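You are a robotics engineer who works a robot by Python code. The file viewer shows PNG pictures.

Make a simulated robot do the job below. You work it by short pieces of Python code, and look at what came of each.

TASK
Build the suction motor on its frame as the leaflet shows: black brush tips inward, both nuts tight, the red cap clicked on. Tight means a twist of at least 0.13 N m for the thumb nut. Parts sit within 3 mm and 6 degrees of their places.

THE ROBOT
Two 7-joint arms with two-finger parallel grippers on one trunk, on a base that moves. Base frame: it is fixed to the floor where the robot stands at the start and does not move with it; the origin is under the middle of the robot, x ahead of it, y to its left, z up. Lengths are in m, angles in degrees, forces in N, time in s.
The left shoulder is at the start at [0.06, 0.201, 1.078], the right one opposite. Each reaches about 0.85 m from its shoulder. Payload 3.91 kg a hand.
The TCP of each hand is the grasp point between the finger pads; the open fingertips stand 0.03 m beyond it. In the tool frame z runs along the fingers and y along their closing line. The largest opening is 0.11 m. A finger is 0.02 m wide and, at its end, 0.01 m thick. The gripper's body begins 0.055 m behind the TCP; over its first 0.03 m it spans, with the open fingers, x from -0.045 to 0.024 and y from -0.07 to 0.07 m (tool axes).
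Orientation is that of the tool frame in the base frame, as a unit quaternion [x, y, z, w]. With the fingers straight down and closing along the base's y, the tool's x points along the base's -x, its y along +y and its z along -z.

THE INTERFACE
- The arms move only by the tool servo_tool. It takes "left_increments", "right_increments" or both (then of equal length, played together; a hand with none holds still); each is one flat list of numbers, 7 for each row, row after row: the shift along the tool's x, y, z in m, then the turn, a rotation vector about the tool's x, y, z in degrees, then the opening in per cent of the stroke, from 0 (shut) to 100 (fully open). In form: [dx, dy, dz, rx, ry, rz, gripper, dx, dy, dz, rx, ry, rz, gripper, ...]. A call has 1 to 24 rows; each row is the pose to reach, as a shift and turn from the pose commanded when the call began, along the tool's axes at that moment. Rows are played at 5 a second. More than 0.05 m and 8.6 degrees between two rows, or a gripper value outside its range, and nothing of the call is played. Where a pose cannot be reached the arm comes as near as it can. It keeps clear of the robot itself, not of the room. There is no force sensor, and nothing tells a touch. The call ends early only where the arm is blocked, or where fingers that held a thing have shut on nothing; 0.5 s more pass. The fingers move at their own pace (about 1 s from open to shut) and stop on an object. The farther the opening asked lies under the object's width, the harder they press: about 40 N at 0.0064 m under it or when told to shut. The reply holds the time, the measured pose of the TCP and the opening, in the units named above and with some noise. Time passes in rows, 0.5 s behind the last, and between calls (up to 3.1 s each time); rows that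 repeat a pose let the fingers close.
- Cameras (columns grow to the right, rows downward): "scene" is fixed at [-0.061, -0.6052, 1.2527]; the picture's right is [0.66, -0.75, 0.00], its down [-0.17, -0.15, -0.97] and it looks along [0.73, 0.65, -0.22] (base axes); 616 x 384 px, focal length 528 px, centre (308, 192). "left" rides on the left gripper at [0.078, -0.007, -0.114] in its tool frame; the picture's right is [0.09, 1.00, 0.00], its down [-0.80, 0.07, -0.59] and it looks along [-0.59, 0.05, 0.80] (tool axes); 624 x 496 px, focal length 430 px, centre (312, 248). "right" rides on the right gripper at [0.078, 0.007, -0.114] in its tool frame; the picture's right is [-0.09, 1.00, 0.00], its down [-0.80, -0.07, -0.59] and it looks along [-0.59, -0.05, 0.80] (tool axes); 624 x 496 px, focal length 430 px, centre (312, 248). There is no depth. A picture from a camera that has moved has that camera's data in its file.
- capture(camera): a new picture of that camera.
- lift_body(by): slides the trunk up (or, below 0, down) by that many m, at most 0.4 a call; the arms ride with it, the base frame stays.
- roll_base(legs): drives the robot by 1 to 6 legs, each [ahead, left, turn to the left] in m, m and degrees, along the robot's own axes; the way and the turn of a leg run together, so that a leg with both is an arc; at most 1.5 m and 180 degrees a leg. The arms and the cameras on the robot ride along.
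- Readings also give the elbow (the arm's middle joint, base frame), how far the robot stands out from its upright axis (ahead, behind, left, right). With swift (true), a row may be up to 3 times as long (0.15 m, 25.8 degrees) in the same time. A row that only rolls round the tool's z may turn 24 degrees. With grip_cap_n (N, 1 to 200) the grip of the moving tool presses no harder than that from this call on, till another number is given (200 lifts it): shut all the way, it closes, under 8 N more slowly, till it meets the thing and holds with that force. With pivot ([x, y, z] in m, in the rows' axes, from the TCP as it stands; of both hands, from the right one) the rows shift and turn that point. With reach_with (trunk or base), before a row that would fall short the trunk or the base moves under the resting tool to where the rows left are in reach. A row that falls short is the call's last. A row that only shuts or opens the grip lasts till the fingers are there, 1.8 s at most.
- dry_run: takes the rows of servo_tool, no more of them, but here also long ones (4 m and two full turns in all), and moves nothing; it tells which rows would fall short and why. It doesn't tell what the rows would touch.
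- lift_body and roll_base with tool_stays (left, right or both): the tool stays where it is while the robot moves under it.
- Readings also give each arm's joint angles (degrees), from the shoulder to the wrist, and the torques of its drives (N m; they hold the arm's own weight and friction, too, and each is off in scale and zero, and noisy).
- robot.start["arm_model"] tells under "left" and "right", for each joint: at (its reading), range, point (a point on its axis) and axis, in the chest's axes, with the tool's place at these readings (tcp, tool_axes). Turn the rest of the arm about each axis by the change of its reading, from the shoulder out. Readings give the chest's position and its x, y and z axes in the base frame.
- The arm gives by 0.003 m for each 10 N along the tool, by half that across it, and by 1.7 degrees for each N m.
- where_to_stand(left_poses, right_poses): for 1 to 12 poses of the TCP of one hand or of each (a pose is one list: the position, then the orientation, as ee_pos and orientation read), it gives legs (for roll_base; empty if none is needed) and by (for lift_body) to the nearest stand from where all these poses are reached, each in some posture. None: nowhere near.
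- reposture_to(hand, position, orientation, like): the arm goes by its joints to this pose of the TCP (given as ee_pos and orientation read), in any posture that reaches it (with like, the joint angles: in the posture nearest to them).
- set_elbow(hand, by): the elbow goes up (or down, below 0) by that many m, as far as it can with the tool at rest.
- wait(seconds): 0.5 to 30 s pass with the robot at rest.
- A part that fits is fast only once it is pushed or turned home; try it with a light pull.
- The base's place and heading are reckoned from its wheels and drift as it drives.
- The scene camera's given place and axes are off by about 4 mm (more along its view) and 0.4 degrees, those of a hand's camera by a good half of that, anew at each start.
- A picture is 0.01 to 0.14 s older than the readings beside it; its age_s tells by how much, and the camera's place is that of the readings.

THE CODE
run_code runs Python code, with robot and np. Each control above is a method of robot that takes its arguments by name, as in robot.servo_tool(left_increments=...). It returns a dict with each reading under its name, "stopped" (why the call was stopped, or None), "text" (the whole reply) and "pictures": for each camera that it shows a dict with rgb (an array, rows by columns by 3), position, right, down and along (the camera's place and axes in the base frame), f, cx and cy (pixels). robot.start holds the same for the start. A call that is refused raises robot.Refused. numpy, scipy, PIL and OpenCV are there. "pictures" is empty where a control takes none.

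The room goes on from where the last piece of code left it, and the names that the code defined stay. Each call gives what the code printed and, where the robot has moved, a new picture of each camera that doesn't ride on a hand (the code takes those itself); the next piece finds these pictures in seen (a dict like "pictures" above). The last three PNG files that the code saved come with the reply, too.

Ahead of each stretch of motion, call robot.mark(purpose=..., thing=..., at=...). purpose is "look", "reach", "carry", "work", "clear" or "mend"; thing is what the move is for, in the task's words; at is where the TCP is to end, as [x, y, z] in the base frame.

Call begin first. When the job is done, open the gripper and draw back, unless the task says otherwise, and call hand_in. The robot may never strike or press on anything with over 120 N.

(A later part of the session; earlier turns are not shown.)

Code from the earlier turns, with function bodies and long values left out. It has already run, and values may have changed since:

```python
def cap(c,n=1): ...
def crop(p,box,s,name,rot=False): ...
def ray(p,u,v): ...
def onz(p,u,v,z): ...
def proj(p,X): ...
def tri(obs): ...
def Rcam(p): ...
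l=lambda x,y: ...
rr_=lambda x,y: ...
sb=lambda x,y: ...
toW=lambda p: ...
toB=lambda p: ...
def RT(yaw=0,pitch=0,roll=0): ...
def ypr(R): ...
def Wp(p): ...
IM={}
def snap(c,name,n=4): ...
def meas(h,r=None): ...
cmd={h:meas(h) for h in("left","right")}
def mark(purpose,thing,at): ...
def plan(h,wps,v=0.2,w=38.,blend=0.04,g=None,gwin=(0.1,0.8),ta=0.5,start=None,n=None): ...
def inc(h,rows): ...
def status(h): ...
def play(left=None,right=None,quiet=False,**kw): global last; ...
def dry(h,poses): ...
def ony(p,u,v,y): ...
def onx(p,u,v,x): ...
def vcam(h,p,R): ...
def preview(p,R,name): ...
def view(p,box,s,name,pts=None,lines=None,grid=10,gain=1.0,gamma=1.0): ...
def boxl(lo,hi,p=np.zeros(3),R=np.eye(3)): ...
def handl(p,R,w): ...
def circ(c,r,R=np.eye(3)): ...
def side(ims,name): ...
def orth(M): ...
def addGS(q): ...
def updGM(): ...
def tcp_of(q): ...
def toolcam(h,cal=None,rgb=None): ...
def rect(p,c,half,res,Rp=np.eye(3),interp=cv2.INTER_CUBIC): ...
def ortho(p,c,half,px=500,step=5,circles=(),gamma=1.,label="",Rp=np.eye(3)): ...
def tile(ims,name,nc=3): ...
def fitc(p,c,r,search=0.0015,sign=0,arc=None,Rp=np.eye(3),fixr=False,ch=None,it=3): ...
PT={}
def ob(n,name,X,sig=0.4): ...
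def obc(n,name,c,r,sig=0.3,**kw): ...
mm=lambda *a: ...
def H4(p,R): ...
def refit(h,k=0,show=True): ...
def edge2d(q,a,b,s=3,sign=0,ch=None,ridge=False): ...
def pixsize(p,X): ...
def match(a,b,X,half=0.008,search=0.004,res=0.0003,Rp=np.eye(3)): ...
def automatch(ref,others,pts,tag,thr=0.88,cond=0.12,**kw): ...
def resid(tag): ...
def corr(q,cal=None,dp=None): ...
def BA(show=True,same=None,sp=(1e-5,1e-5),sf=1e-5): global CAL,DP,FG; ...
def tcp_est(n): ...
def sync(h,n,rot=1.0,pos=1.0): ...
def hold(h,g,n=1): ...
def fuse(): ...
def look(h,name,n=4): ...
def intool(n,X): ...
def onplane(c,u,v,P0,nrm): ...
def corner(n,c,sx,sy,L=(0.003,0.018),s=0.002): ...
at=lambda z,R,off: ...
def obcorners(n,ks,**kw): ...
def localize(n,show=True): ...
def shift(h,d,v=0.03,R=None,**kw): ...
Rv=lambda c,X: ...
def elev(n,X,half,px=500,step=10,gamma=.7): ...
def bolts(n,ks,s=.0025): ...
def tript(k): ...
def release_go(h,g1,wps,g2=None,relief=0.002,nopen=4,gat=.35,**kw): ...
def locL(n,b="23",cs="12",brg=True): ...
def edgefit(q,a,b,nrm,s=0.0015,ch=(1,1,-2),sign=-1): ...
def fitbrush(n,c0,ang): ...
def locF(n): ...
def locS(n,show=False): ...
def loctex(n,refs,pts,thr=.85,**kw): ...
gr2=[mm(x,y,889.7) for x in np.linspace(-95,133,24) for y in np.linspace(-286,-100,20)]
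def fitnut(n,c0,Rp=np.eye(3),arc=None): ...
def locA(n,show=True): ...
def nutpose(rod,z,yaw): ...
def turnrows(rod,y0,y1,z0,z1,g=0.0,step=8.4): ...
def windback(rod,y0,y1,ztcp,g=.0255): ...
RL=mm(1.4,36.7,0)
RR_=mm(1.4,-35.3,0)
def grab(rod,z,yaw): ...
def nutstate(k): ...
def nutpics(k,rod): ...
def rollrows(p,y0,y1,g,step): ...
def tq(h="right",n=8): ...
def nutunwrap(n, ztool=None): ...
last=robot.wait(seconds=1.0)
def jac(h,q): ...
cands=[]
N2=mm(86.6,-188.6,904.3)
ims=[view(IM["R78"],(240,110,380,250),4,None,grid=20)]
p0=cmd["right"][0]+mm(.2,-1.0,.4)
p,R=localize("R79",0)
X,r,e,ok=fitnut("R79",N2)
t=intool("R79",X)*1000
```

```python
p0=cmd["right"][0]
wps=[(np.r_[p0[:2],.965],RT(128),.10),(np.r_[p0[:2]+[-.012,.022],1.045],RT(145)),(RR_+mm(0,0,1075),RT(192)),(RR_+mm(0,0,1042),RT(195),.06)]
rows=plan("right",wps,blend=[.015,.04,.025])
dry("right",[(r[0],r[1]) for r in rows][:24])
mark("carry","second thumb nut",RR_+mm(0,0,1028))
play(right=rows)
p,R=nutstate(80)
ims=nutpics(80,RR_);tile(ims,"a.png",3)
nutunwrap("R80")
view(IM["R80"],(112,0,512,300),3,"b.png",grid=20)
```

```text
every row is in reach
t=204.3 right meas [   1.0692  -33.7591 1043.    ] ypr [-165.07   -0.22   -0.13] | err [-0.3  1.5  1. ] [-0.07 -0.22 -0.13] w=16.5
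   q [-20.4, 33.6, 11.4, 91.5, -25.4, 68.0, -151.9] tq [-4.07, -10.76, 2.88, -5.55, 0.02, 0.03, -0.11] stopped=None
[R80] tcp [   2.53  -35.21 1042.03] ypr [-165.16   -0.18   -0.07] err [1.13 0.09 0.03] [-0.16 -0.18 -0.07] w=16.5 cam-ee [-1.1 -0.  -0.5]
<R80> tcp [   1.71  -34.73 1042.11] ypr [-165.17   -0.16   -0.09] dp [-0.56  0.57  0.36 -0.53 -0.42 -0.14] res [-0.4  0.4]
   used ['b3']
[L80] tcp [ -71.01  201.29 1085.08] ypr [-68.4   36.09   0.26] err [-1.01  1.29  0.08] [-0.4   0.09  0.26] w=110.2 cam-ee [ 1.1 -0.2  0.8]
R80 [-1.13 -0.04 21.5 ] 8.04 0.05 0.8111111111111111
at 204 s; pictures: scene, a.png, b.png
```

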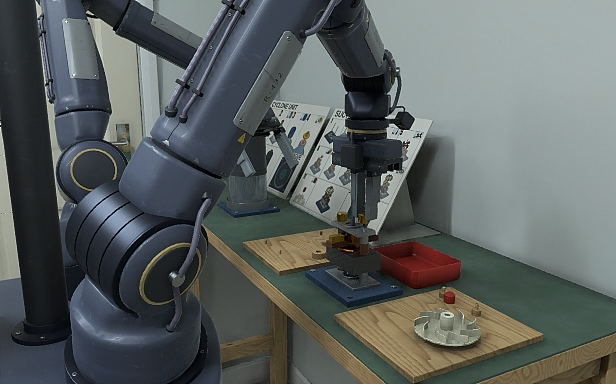

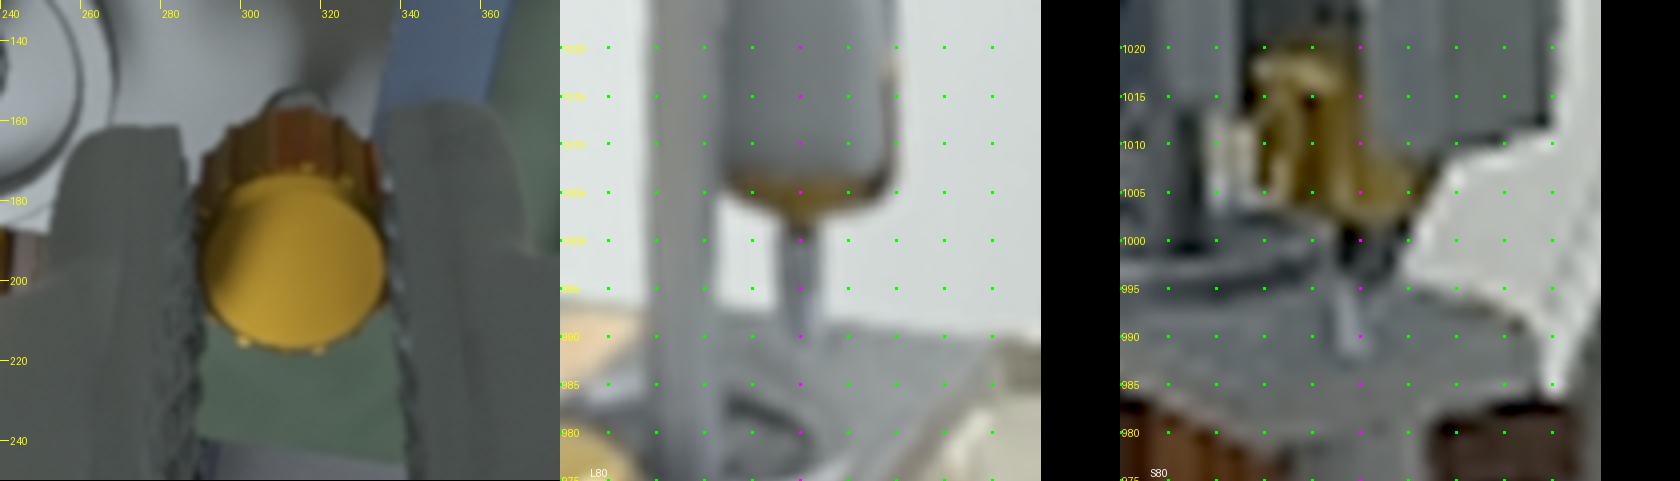

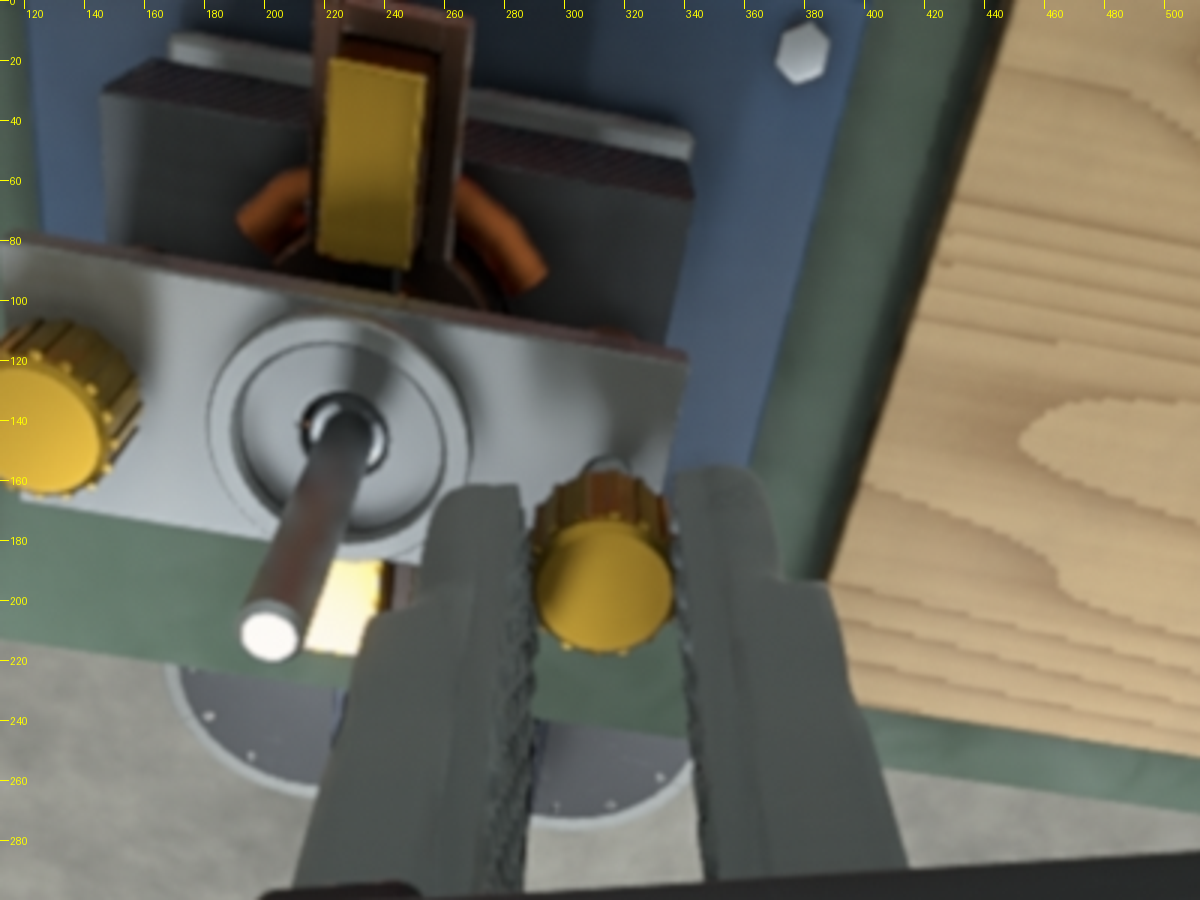

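```python
c=corr("R80");p,R=tcp_est("R80")
X1=fitnut("R80",RL+mm(0,0,1004.2));print("nut1",X1[0]*1000,X1[1:])
Xs=fitc(c,mm(1.2,.4,1039.5),.0031,sign=-1,search=.0015);print("shaft",Xs[0]*1000,Xs[1:])
Xr=fitc(c,mm(.6,.6,993.7),.0137,sign=1,search=.001);print("ring in",Xr[0]*1000,Xr[1:])
Xr=fitc(c,mm(.6,.6,993.7),.0172,sign=-1,search=.001);print("ring out",Xr[0]*1000,Xr[1:])
nc=p+R@mm(-.7,-.04,20.8);print("nut2",nc*1000)
L=[circ(RR_+mm(0,0,989.6),.003),circ(RR_+mm(0,0,989.6),.0023),circ(RL+mm(0,0,1004.2),.0081),circ(nc,.0081),circ(nc-mm(0,0,14.6),.009)]
a=view(c,(270,135,355,225),8,None,grid=10,lines=L);b=view(c,(270,135,355,225),8,None,grid=10,gamma=.7)
tile([a,b],"a.png",2)
```

```text
nut1 [   1.3746   36.8765 1004.2   ] (np.float64(0.008088116203777236), np.float64(0.06053188849279231), np.float64(0.9888888888888889))
shaft [  -0.1313    0.6153 1039.5   ] (np.float64(0.002874324672784819), np.float64(0.026888594231315933), np.float64(1.0))
ring in [  1.2227   0.8412 993.7   ] (np.float64(0.014252921412905366), np.float64(0.03722971271590686), np.float64(0.9333333333333333))
ring out [  1.5035   0.7494 993.7   ] (np.float64(0.016902832716600712), np.float64(0.06435099585740817), np.float64(0.8333333333333334))
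nut2 [   1.0659  -34.8228 1021.3129]
at 204 s; pictures: a.png
```

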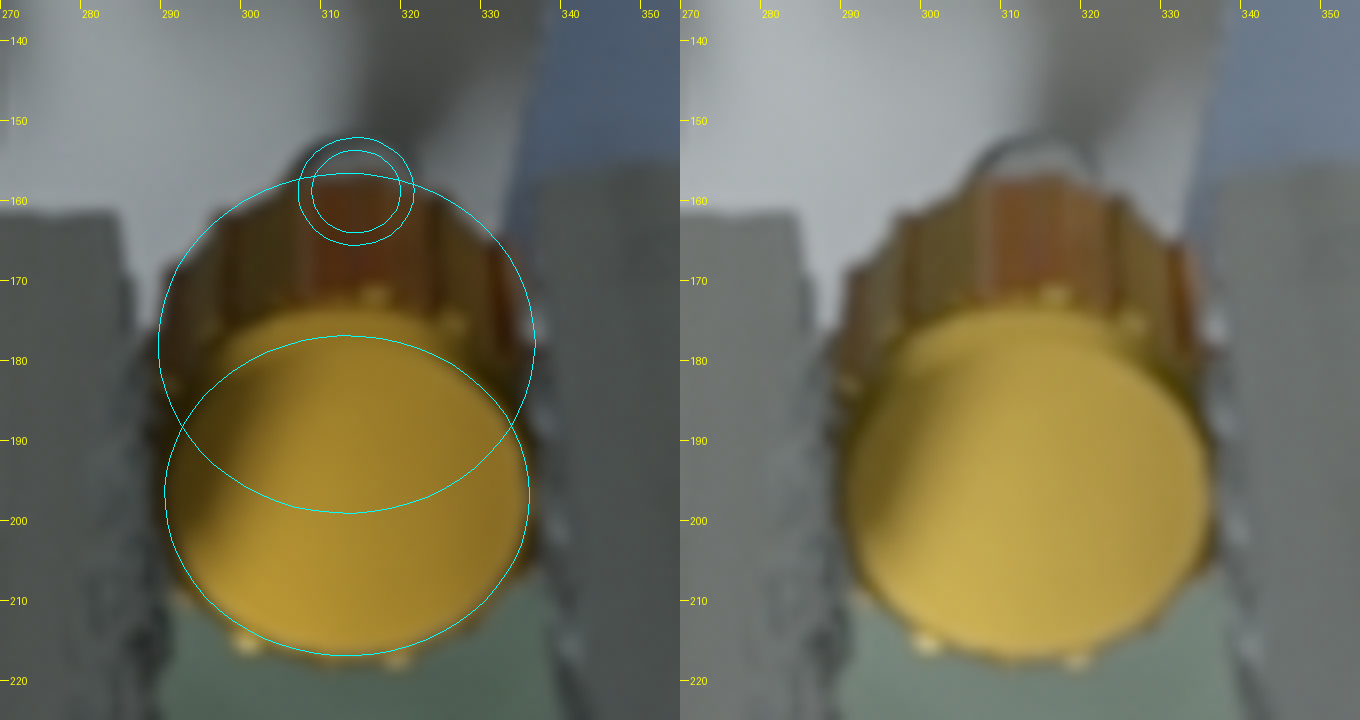

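```python
p0=cmd["right"][0]+mm(.5,-.3,0)
play(right=plan("right",[(p0-mm(0,0,3),None),(np.r_[p0[:2],1.0258],None)],v=.02,ta=.3,blend=.001))
p,R=nutstate(81)
ims=nutpics(81,RR_);tile(ims,"a.png",3)
```

```text
t=205.7 right meas [   0.0932  -33.1697 1030.7   ] ypr [-165.19   -0.45   -0.14] | err [-1.8  2.4  4.9] [-0.19 -0.45 -0.14] w=16.5
   q [-19.9, 34.4, 11.2, 92.5, -26.0, 65.9, -151.5] tq [-3.61, -6.02, 1.49, -2.53, 0.13, -0.13, 0.0] stopped=None
[R81] tcp [   3.02  -34.51 1030.42] ypr [-165.33   -0.43   -0.11] err [1.12 1.09 4.62] [-0.33 -0.43 -0.11] w=16.5 cam-ee [1.7 0.2 0.9]
<R81> tcp [   2.39  -34.94 1030.63] ypr [-165.33   -0.4    -0.1 ] dp [ 0.29  0.62  0.24 -0.48  0.17  0.17] res [0.2 0.4]
   used ['b3']
[L81] tcp [ -71.37  201.26 1085.1 ] ypr [-68.49  36.09   0.29] err [-1.37  1.26  0.1 ] [-0.49  0.09  0.29] w=110.2 cam-ee [ 1.2 -0.2  0.8]
at 206 s; pictures: scene, a.png
```

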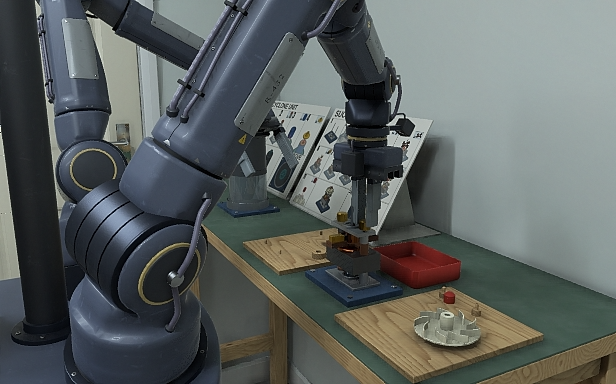

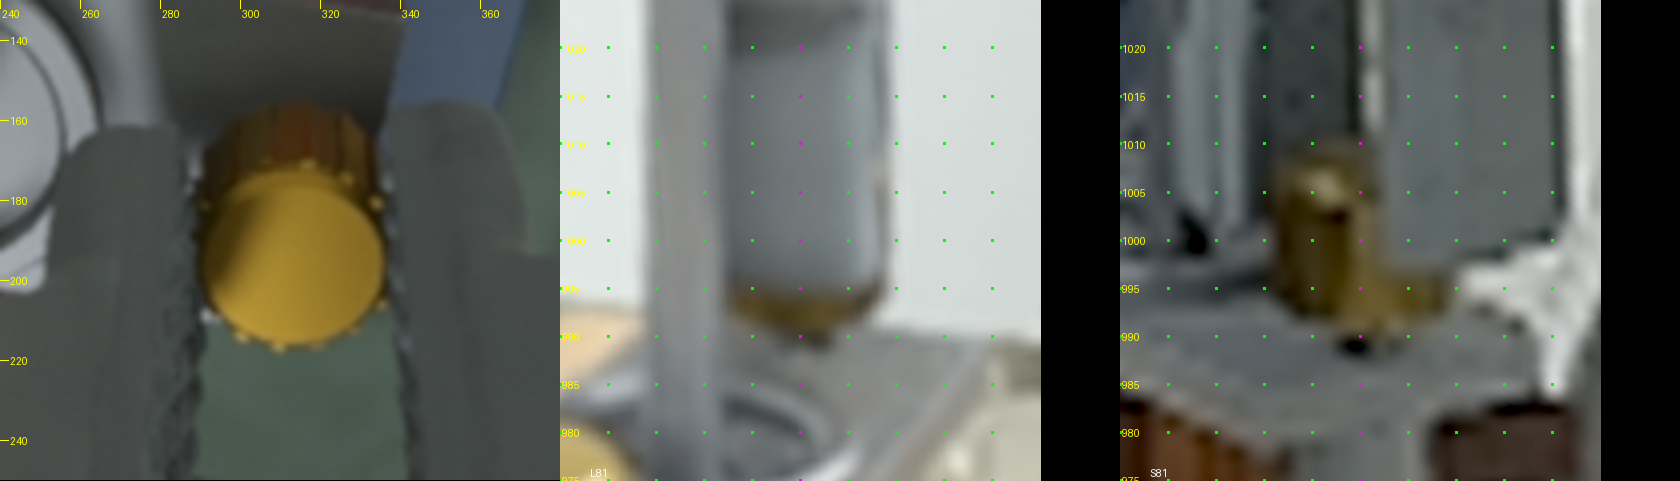

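```python
mark("work","second thumb nut",RR_+mm(0,0,1026))
rows=rollrows(RR_+mm(0,0,1027.4),195,-147,0.0,15);print(len(rows))
play(right=rows)
print(last["text"].split("\n")[13])
p,R=nutstate(82)
ims=nutpics(82,RR_);tile(ims,"a.png",3)
tile([nutunwrap(n) for n in ["R81","R82"]],"b.png",1)
```

```text
24
t=210.9 right meas [   1.0758  -34.6135 1029.6   ] ypr [-146.6    -0.25   -0.2 ] | err [-0.3  0.7  2.2] [ 0.4  -0.25 -0.2 ] w=16.5
   q [-69.2, 55.4, -69.4, 92.7, 33.7, 68.8, 143.0] tq [-2.37, -8.41, -3.39, -3.79, -0.34, -0.01, -0.02] stopped=None
right joints allow a turn about the tool's z of: [50.0, -360.0]
[R82] tcp [   2.59  -35.84 1028.68] ypr [-146.61   -0.25   -0.19] err [ 1.19 -0.54  1.28] [ 0.39 -0.25 -0.19] w=16.5 cam-ee [-1.   0.4 -0.4]
<R82> tcp [   2.35  -35.21 1028.56] ypr [-146.62   -0.26   -0.22] dp [-0.62 -0.13  0.05  0.08 -0.41 -0.2 ] res [-0.5 -0.1]
   used ['b3']
[L82] tcp [ -70.32  202.02 1085.36] ypr [-68.39  36.1    0.25] err [-0.32  2.02  0.36] [-0.39  0.1   0.25] w=110.2 cam-ee [-0.1 -0.6  0.1]
R81 [-0.75 -0.05 21.5 ] 8.01 0.06 0.8777777777777778
R82 [-0.87 -0.11 21.5 ] 8.13 0.05 0.9555555555555556
at 211 s; pictures: scene, a.png, b.png
```

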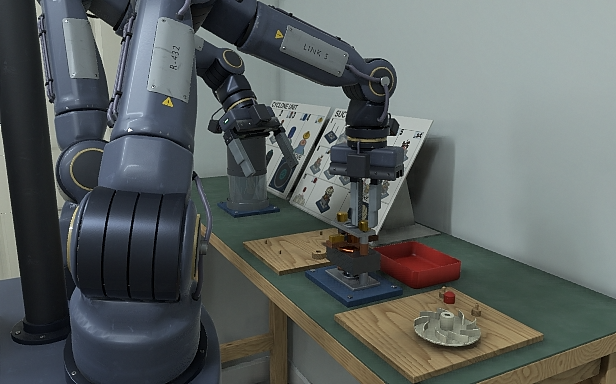

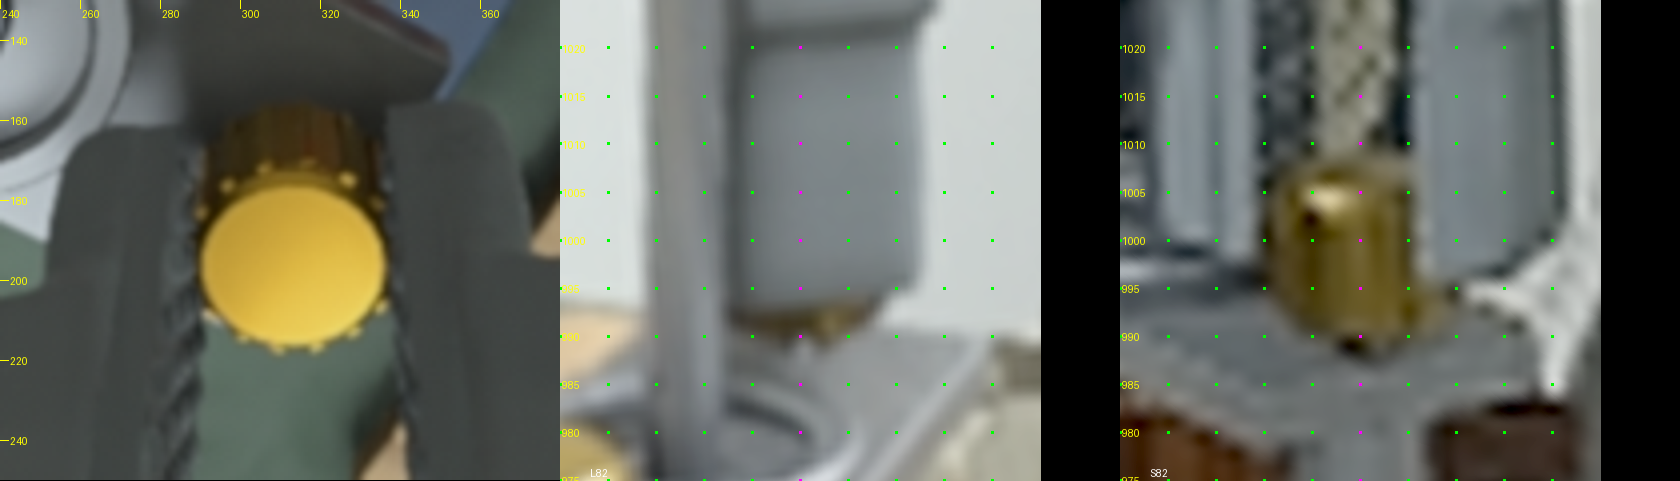

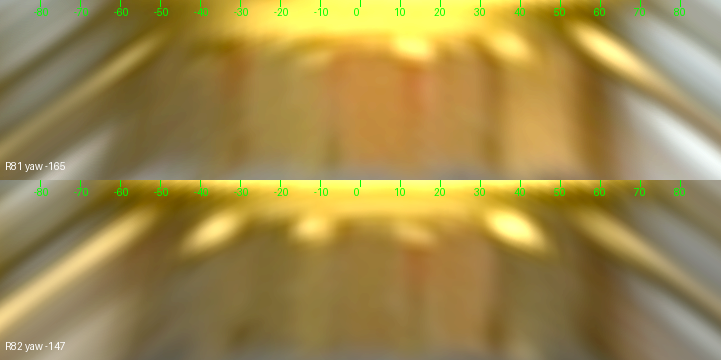

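```python
def nuttool(n,z=21.5):
    c=dict(toolcam("right"));c["rgb"]=IM[n]["rgb"]
    for k in ("f","cx","cy"): c[k]=IM[n][k]
    X,r,e,ok=fitc(c,mm(0,0,z),.0081,sign=-1,ch=[0,1,-.5],search=.0014);return X*1000,r,e,ok
def stroke(k,y_from,z,y0=200,y1=-149,cap=30):
    assert play(right=windback(RR_,y_from,y0,z),grip_cap_n=200,quiet=True)
    look("right",f"R{k}");X,r,e,ok=nuttool(f"R{k}",20.5);print(X,r,e,ok)
    assert abs(X[0])<2.2 and abs(X[1])<1.8 and e<.15 and ok>.85
    assert play(right=grab(RR_,z,y0),grip_cap_n=cap,quiet=True)
    rows=rollrows(RR_+mm(0,0,z-.8),y0,y1,0.0,15.2)
    rows=[(p-mm(0,0,.9*(y0-y1)/360*i/len(rows)),R,g) for i,(p,R,g) in enumerate(rows)]
    assert play(right=rows)
    nutstate(k+1)
stroke(83,-147,1027.6)
stroke(85,-149,1026.8)
ims=nutpics(86,RR_);tile(ims,"a.png",3)
tile([nutunwrap(n) for n in ["R83","R84","R85","R86"]],"b.png",2)
```

```text
[R83] tcp [   2.56  -35.6  1027.38] ypr [-159.64   -0.16   -0.23] err [ 1.16 -0.3  -0.22] [ 0.36 -0.16 -0.23] w=25.8 cam-ee [0.8 0.4 0.6]
[-0.8658 -0.7756 20.5   ] 0.008070285119388104 0.03816932156274974 0.8333333333333334
Traceback (most recent call last):
  File "code108", line 14, in <module>
    stroke(83,-147,1027.6)
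    ~~~~~~^^^^^^^^^^^^^^^^
  File "code108", line 8, in stroke
    assert abs(X[0])<2.2 and abs(X[1])<1.8 and e<.15 and ok>.85
           ^^^^^^^^^^^^^^^^^^^^^^^^^^^^^^^^^^^^^^^^^^^^^^^^^^^^
AssertionError
at 216 s; pictures: scene
```

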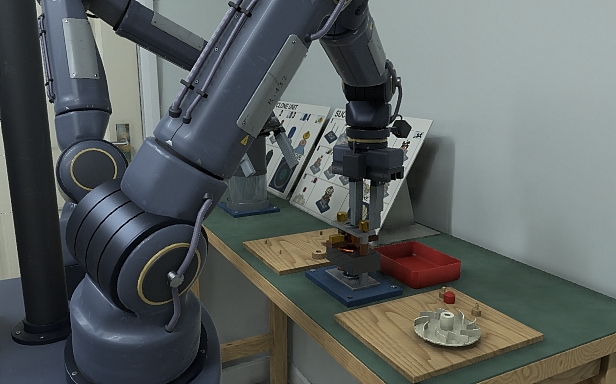

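```python
def wb(k,y_from,z,y0=200):
    assert play(right=windback(RR_,y_from,y0,z),grip_cap_n=200,quiet=True)
    look("right",f"R{k}");X,r,e,ok=nuttool(f"R{k}",20.5);print(X,r,e,ok)
    assert abs(X[0])<2.2 and abs(X[1])<1.8 and e<.15 and ok>.65
def turn(k,z,y0=200,y1=-149,cap=30):
    rows=rollrows(RR_+mm(0,0,z-.8),y0,y1,0.0,15.2)
    rows=[(p-mm(0,0,.9*(y0-y1)/360*i/len(rows)),R,g) for i,(p,R,g) in enumerate(rows)]
    g=grab(RR_,z,y0)
    if len(g)+len(rows)<=24: assert play(right=g+rows,grip_cap_n=cap)
    else:
        assert play(right=g[1:4],grip_cap_n=cap,quiet=True);print("w",last["right_width"])
        assert last["right_width"]<.0178
        assert play(right=rows)
    nutstate(k)
turn(84,1027.6)
wb(85,-149,1026.8);turn(86,1026.8)
ims=nutpics(86,RR_);tile(ims,"a.png",3)
tile([nutunwrap(n) for n in ["R83","R84","R85","R86"]],"b.png",2)
```

```text
w 0.0171
t=221.9 right meas [   0.279   -34.4909 1027.4   ] ypr [-148.9     0.09   -0.24] | err [-1.1  0.8  1.4] [ 0.1   0.09 -0.24] w=17.1
   q [-69.4, 56.6, -70.3, 92.6, 34.7, 69.5, 144.5] tq [-3.11, -9.82, -3.72, -6.21, 0.2, -1.01, -0.06] stopped=None
[R84] tcp [   1.95  -35.59 1026.42] ypr [-148.93    0.14   -0.15] err [ 0.55 -0.29  0.46] [ 0.07  0.14 -0.15] w=17.1 cam-ee [-0.8  0.7 -0.5]
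<R84> tcp [   1.91  -35.26 1026.34] ypr [-148.93    0.14   -0.17] dp [-0.28 -0.13 -0.01  0.1  -0.2  -0.11] res [-0.2 -0.1]
   used ['b3']
[R85] tcp [   1.78  -36.65 1026.7 ] ypr [-159.62   -0.35   -0.02] err [ 0.38 -1.35 -0.1 ] [ 0.38 -0.35 -0.02] w=24.9 cam-ee [-0.9  0.9 -0.7]
[-0.0792 -1.2029 20.5   ] 0.008065486836647002 0.033963291076905336 0.7
w 0.017
t=233.1 right meas [  -0.3953  -33.5715 1026.    ] ypr [-149.02    0.34   -0.03] | err [-1.8  1.7  0.8] [-0.02  0.34 -0.03] w=16.9
   q [-69.3, 56.4, -69.9, 92.7, 34.2, 69.3, 144.9] tq [-3.75, -10.59, -3.88, -7.19, 0.54, -0.79, -0.09] stopped=None
[R86] tcp [   1.64  -35.47 1025.17] ypr [-149.      0.29   -0.1 ] err [ 0.24 -0.17  0.01] [-0.    0.29 -0.1 ] w=16.9 cam-ee [ 0.  -0.9 -0.2]
<R86> tcp [   1.25  -35.52 1025.24] ypr [-149.01    0.31   -0.11] dp [-0.11  0.3   0.16 -0.27 -0.1   0.  ] res [-0.1  0.2]
   used ['b3']
[L86] tcp [ -70.73  201.91 1085.7 ] ypr [-68.49  36.09   0.29] err [-0.73  1.91  0.7 ] [-0.49  0.09  0.29] w=110.2 cam-ee [ 0.3 -1.1 -0.2]
R83 [-0.59 -0.65 21.5 ] 8.75 0.16 0.7555555555555555
R84 [-1.07 -0.16 21.5 ] 8.2 0.06 0.9888888888888889
R85 [ 0.21 -1.2  21.5 ] 8.74 0.14 0.8
R86 [-0.6  -0.18 21.5 ] 8.21 0.07 0.9777777777777777
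at 233 s; pictures: scene, a.png, b.png
```

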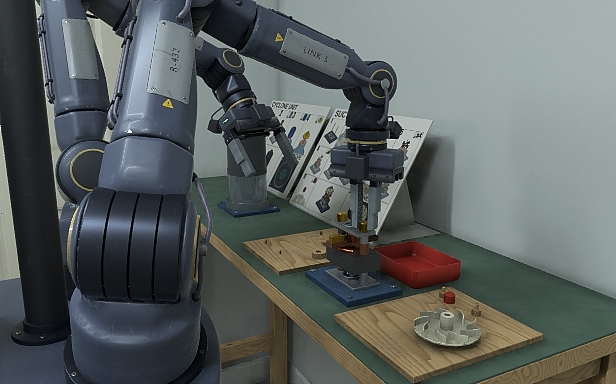

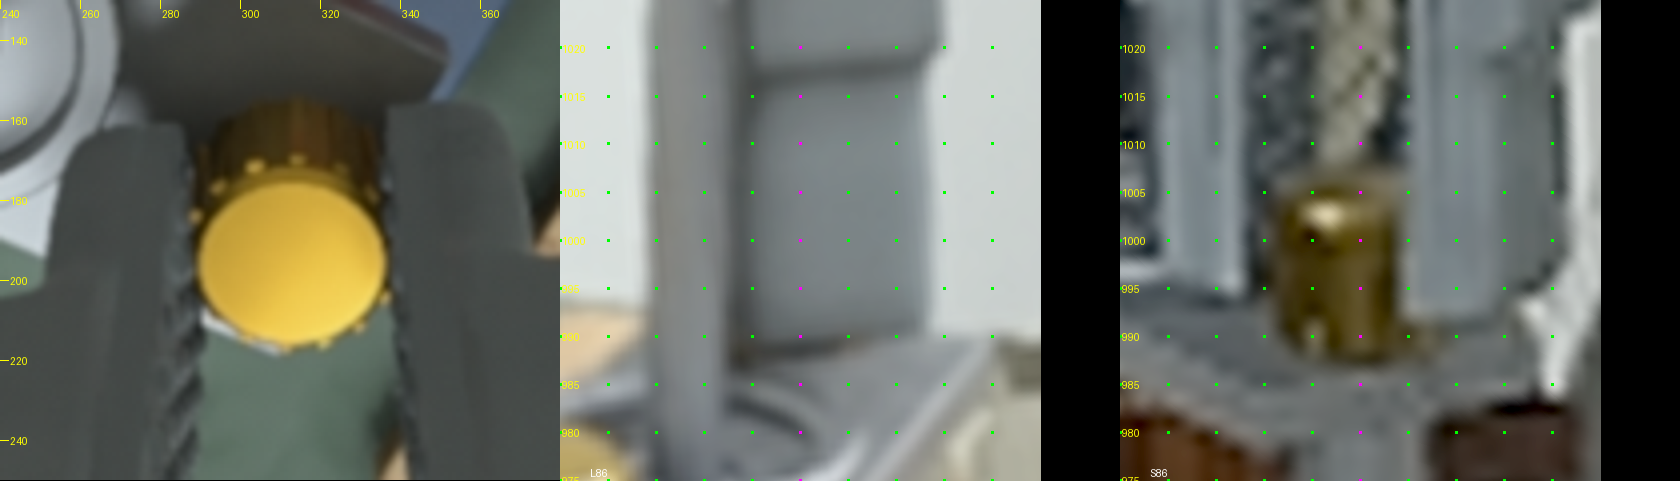

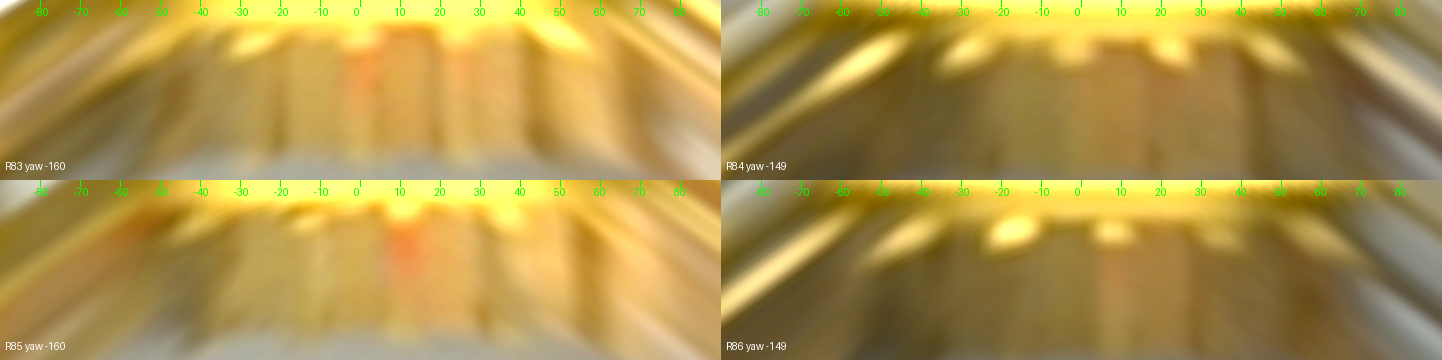

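```python
wb(87,-149,1026.8);turn(88,1026.8)
ims=nutpics(88,RR_);tile(ims,"a.png",3)
tile([nutunwrap(n) for n in ["R87","R88"]],"b.png",1)
```

```text
[R87] tcp [   1.87  -34.75 1026.85] ypr [-159.84    0.19    0.06] err [0.47 0.55 0.05] [0.16 0.19 0.06] w=25.7 cam-ee [0.9 0.  0.3]
[ 0.3783  0.0659 20.5   ] 0.007996593983595306 0.04196558789680907 0.7333333333333333
w 0.0166
t=244.2 right meas [   0.7033  -33.364  1025.8   ] ypr [-149.02   -0.11    0.01] | err [-0.7  1.9  0.6] [-0.02 -0.11  0.01] w=16.6
   q [-69.4, 56.2, -69.7, 93.0, 34.2, 68.5, 145.0] tq [-3.74, -9.56, -3.54, -5.56, 0.17, -0.62, -0.06] stopped=None
[R88] tcp [   1.56  -34.97 1025.31] ypr [-149.04   -0.15    0.05] err [0.16 0.33 0.15] [-0.04 -0.15  0.05] w=16.6 cam-ee [-2.3 -0.4  0.5]
<R88> tcp [   1.35  -35.19 1025.4 ] ypr [-149.05   -0.14    0.05] dp [ 0.1   0.25  0.1  -0.21  0.06  0.07] res [0.1 0.2]
   used ['b3']
[L88] tcp [ -70.58  202.12 1085.55] ypr [-68.4   36.1    0.26] err [-0.58  2.12  0.55] [-0.4   0.1   0.26] w=110.2 cam-ee [ 0.3 -1.  -0.3]
R87 [-0.2   0.03 21.5 ] 8.05 0.04 0.8
R88 [-0.31 -0.1  21.5 ] 8.12 0.06 0.9888888888888889
at 244 s; pictures: scene, a.png, b.png
```

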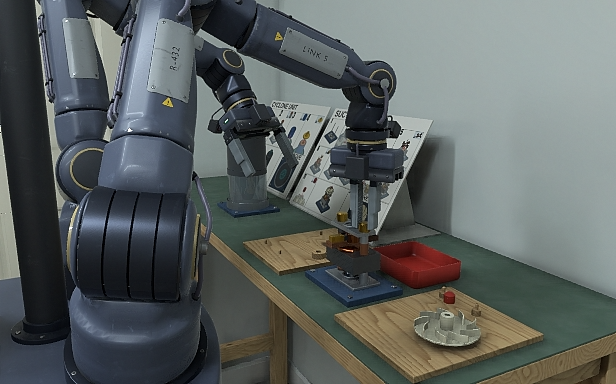

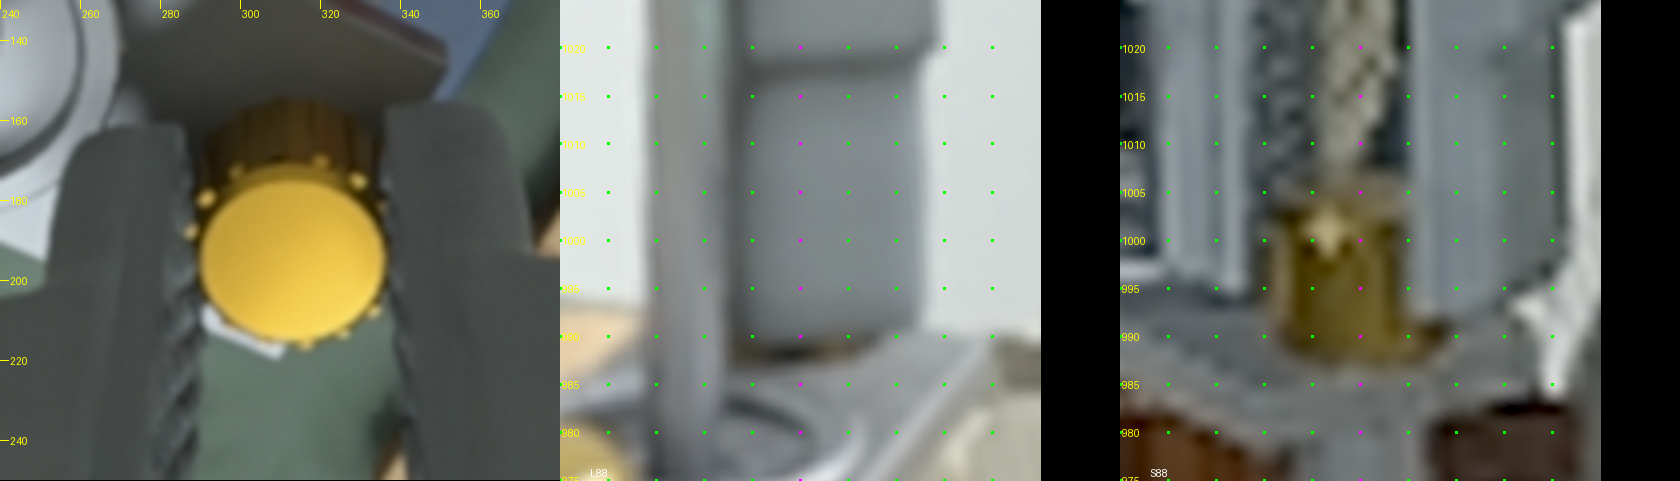

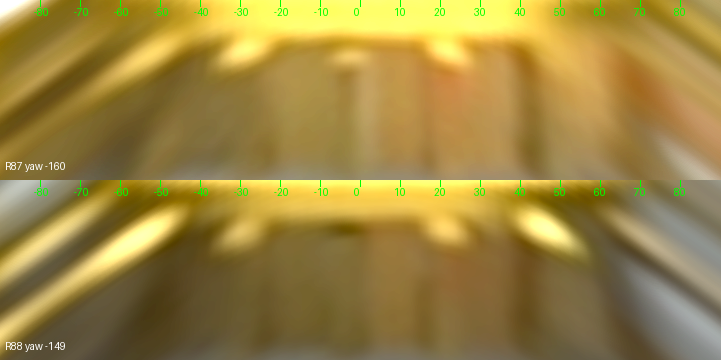

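```python
assert play(right=windback(RR_,-149,110,1025.8),grip_cap_n=200,quiet=True)
p,R=nutstate(89);print(nuttool("R89"))
assert np.linalg.norm((p-RR_)[:2])<.0022 and abs(p[2]-1.0258)<.0013
play(right=grab(RR_,1025.8,110)+rollrows(RR_+mm(0,0,1025.4),110,-14,0.0,14),grip_cap_n=30)
p,R=nutstate(90)
ims=nutpics(90,RR_);tile([view(IM["R89"],(240,130,380,250),4,None,grid=20)]+ims[:2],"a.png",3)
tile([nutunwrap(n) for n in ["R88","R89","R90"]],"b.png",1)
```

```text
[R89] tcp [   2.28  -34.25 1025.04] ypr [110.4   -0.12  -0.  ] err [ 0.88  1.05 -0.76] [ 0.4  -0.12 -0.  ] w=25.5 cam-ee [-1.6  0.3 -0.5]
<R89> tcp [   2.22  -34.09 1025.18] ypr [110.4   -0.11   0.  ] dp [ 0.02  0.2  -0.01 -0.15  0.    0.05] res [ 0.2  0.3 -0.2 -0.1]
   used ['b1', 'b3']
(array([ 1.1711,  0.8513, 21.5   ]), np.float64(0.008560077209932723), np.float64(0.1834724058081133), np.float64(0.9333333333333333))
t=252.0 right meas [   0.8457  -35.1303 1025.3   ] ypr [-13.55   0.14  -0.08] | err [-0.6  0.2 -0.1] [ 0.45  0.14 -0.08] w=17.1
   q [-53.0, 39.7, -37.1, 92.8, 4.4, 61.4, 32.8] tq [-4.55, -9.23, -0.03, -5.16, 0.49, -0.16, 0.04] stopped=None
[R90] tcp [   3.19  -36.2  1024.49] ypr [-13.63   0.14  -0.11] err [ 1.79 -0.9  -0.91] [ 0.37  0.14 -0.11] w=17.1 cam-ee [ 0.7  0.7 -0.2]
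<R90> tcp [   3.43  -35.93 1024.47] ypr [-13.62   0.14  -0.1 ] dp [ 0.31  0.09  0.1  -0.1   0.22  0.09] res [0.2 0.1]
   used ['b1']
[L90] tcp [ -70.65  201.72 1085.69] ypr [-68.49  36.09   0.29] err [-0.65  1.72  0.69] [-0.49  0.09  0.29] w=110.2 cam-ee [ 0.3 -1.1 -0.2]
R88 [-0.31 -0.1  21.5 ] 8.12 0.06 0.9888888888888889
R89 [ 1.15  0.88 21.5 ] 8.58 0.18 0.9
R90 [ 1.44 -0.16 21.5 ] 8.07 0.06 0.6777777777777778
at 252 s; pictures: scene, a.png, b.png
```

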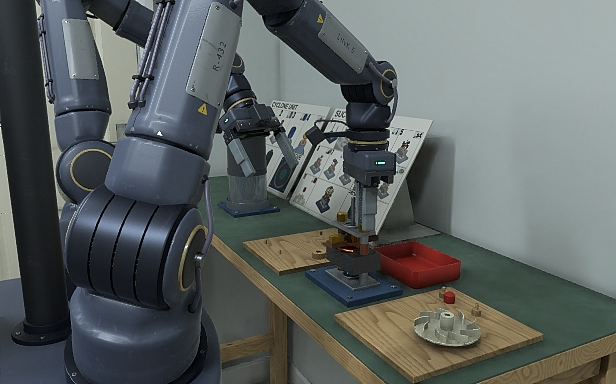

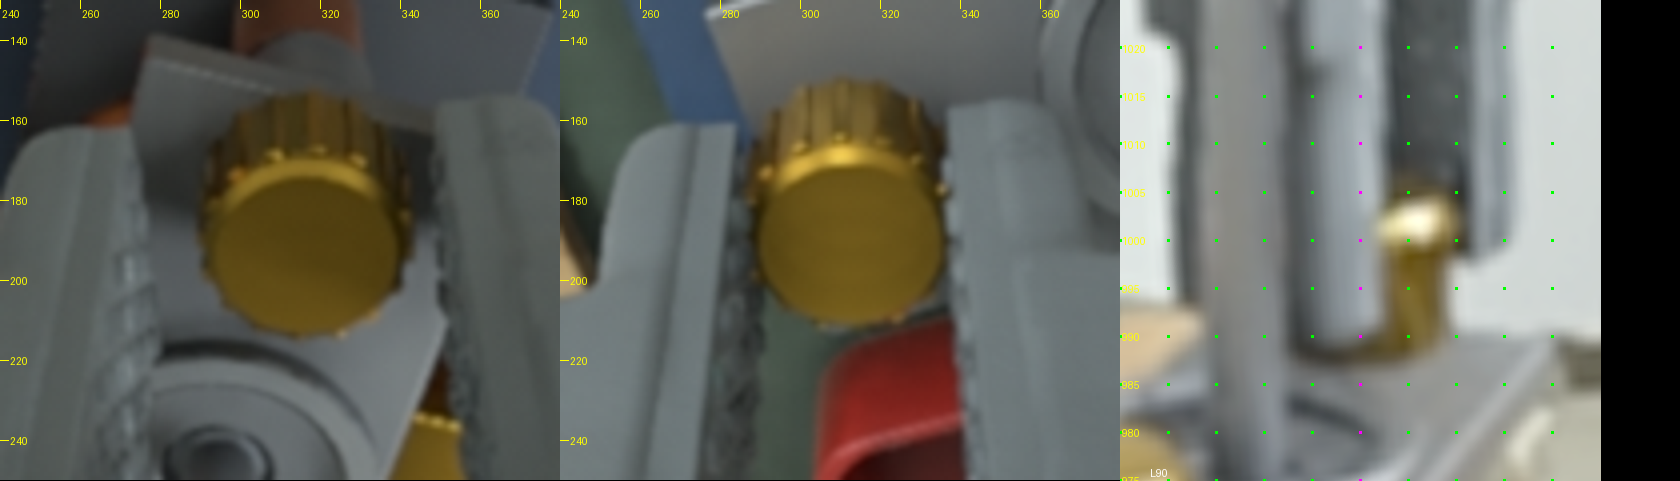

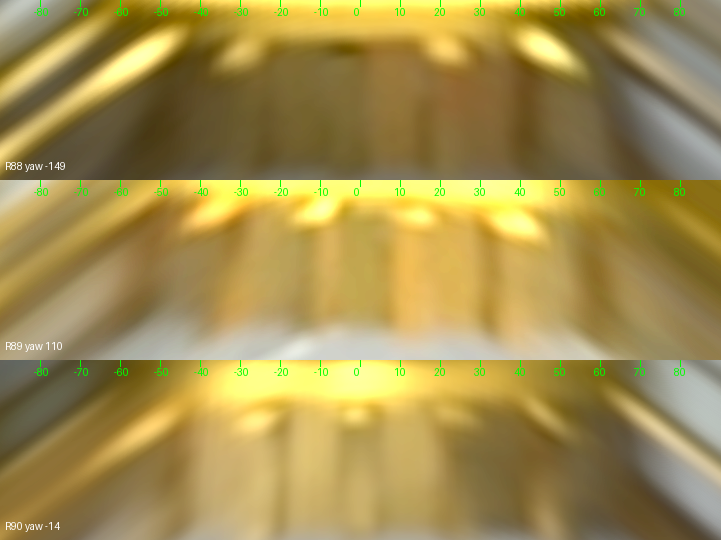

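```python
p0=RR_+mm(-1.0,0.3,1026.0)
rows=[(p0,RT(-14),0.0)]+[(p0,RT(y),0.0) for y in (-19,-28,-39,-48)]
play(right=rows,grip_cap_n=200)
p,R=nutstate(91)
tile(nutpics(91,RR_),"a.png",3)
tile([nutunwrap(n) for n in ["R90","R91"]],"b.png",1)
```

```text
t=253.4 right meas [  -1.3515  -35.5452 1026.6   ] ypr [-47.81   0.16  -0.03] | err [-1.8 -0.5  0.6] [ 0.19  0.16 -0.03] w=16.8
   q [-58.0, 42.2, -45.1, 93.0, 10.8, 61.9, 62.0] tq [-4.91, -9.94, -0.57, -6.13, 0.43, 0.1, 0.08] stopped=None
[R91] tcp [   1.47  -35.99 1025.53] ypr [-47.85   0.11   0.  ] err [ 1.07 -0.99 -0.47] [0.15 0.11 0.  ] w=16.8 cam-ee [ 1.6  1.9 -0.7]
<R91> tcp [   2.09  -35.8  1025.5 ] ypr [-47.84   0.12   0.02] dp [ 0.56  0.14  0.16 -0.15  0.41  0.12] res [0.4 0.1]
   used ['b1']
[L91] tcp [ -70.47  201.67 1085.58] ypr [-68.4   36.08   0.25] err [-0.47  1.67  0.58] [-0.4   0.08  0.25] w=110.2 cam-ee [ 0.4 -1.  -0.2]
R90 [ 1.44 -0.16 21.5 ] 8.07 0.06 0.6777777777777778
R91 [ 0.47 -0.16 21.5 ] 8.02 0.12 0.6555555555555556
at 253 s; pictures: scene, a.png, b.png
```

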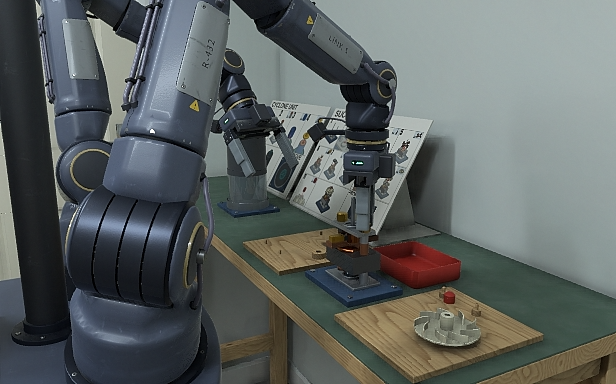

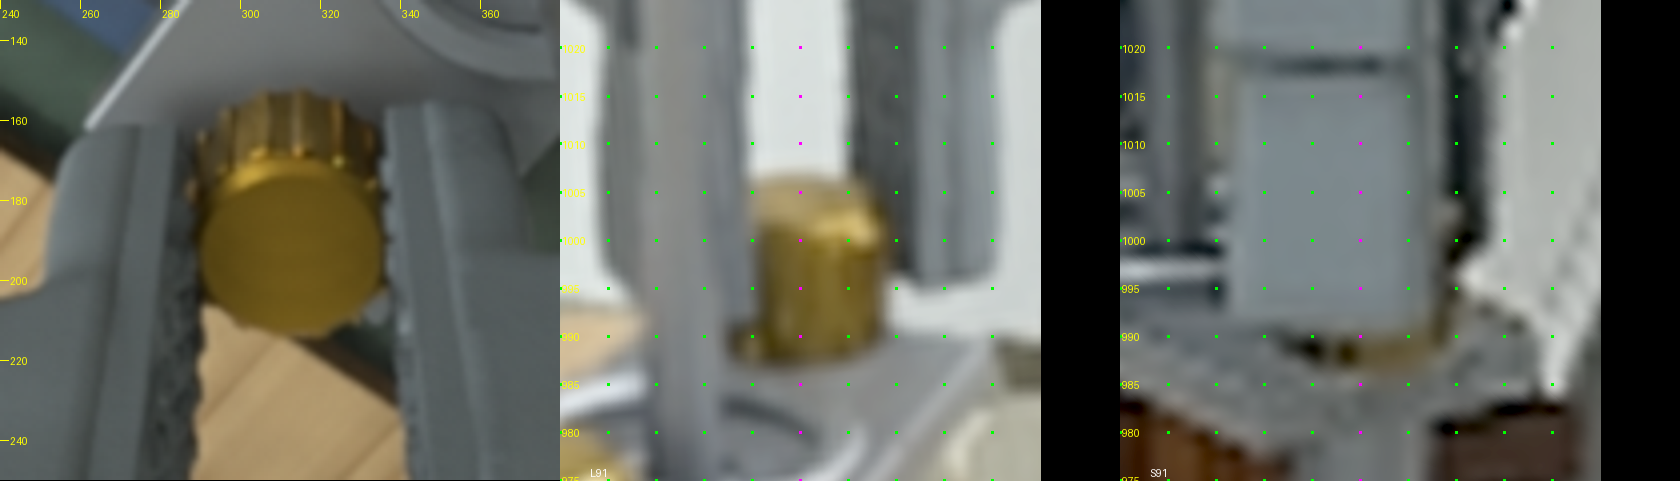

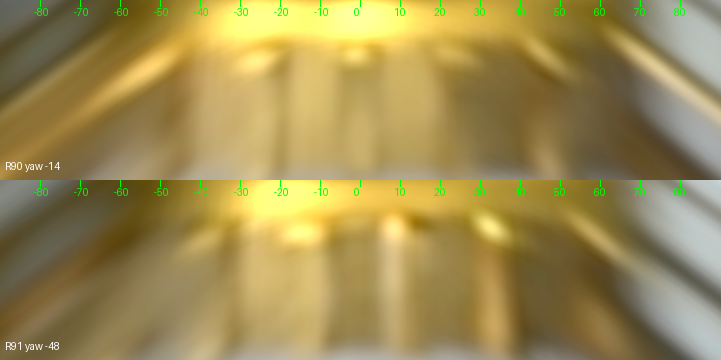

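```python
print(PT.keys() if len(PT)<40 else [k for k in PT if k[0]!="_"])
ST=mm(1.0,.4,1039.5);L=[]
for n in IM:
    if n[0]=="R" and n[1:].isdigit() and int(n[1:])>=55:
        c=corr(n)
        if (ST-c["position"])@c["along"]<=0:continue
        uv=proj(c,ST).ravel()
        if 15<uv[0]<610 and 15<uv[1]<285:L.append(n)
print(L)
tile([ortho(corr(n),ST,.008,230,2,circles=[(ST[0],ST[1],.0029)],label=n,gamma=.8) for n in L],"a.png",8)
tile([elev(n,ST-mm(0,0,15),(.03,.02),400,5) for n in ["L64","L91","S91","S80"]],"b.png",4)
```

```text
['b1', 'b2', 'b3', 'b4', 'ring', 'brgL', 'brgR', 'st1', 'st2', 'imp', 'bk1', 'bk2', 'ca1', 'ca2', 'spR', 'spL', 'p1', 'p3', 'p2', 'p4', 'rtR', 'rtL', 'hb', 'brg1', 'com', 'sock', 'n1', 'n2']
['R55', 'R56', 'R58', 'R59', 'R62', 'R63', 'R66', 'R67', 'R70', 'R71', 'R72', 'R80', 'R81', 'R82', 'R83', 'R84', 'R85', 'R86', 'R87', 'R88', 'R90', 'R91']
at 253 s; pictures: a.png, b.png
```

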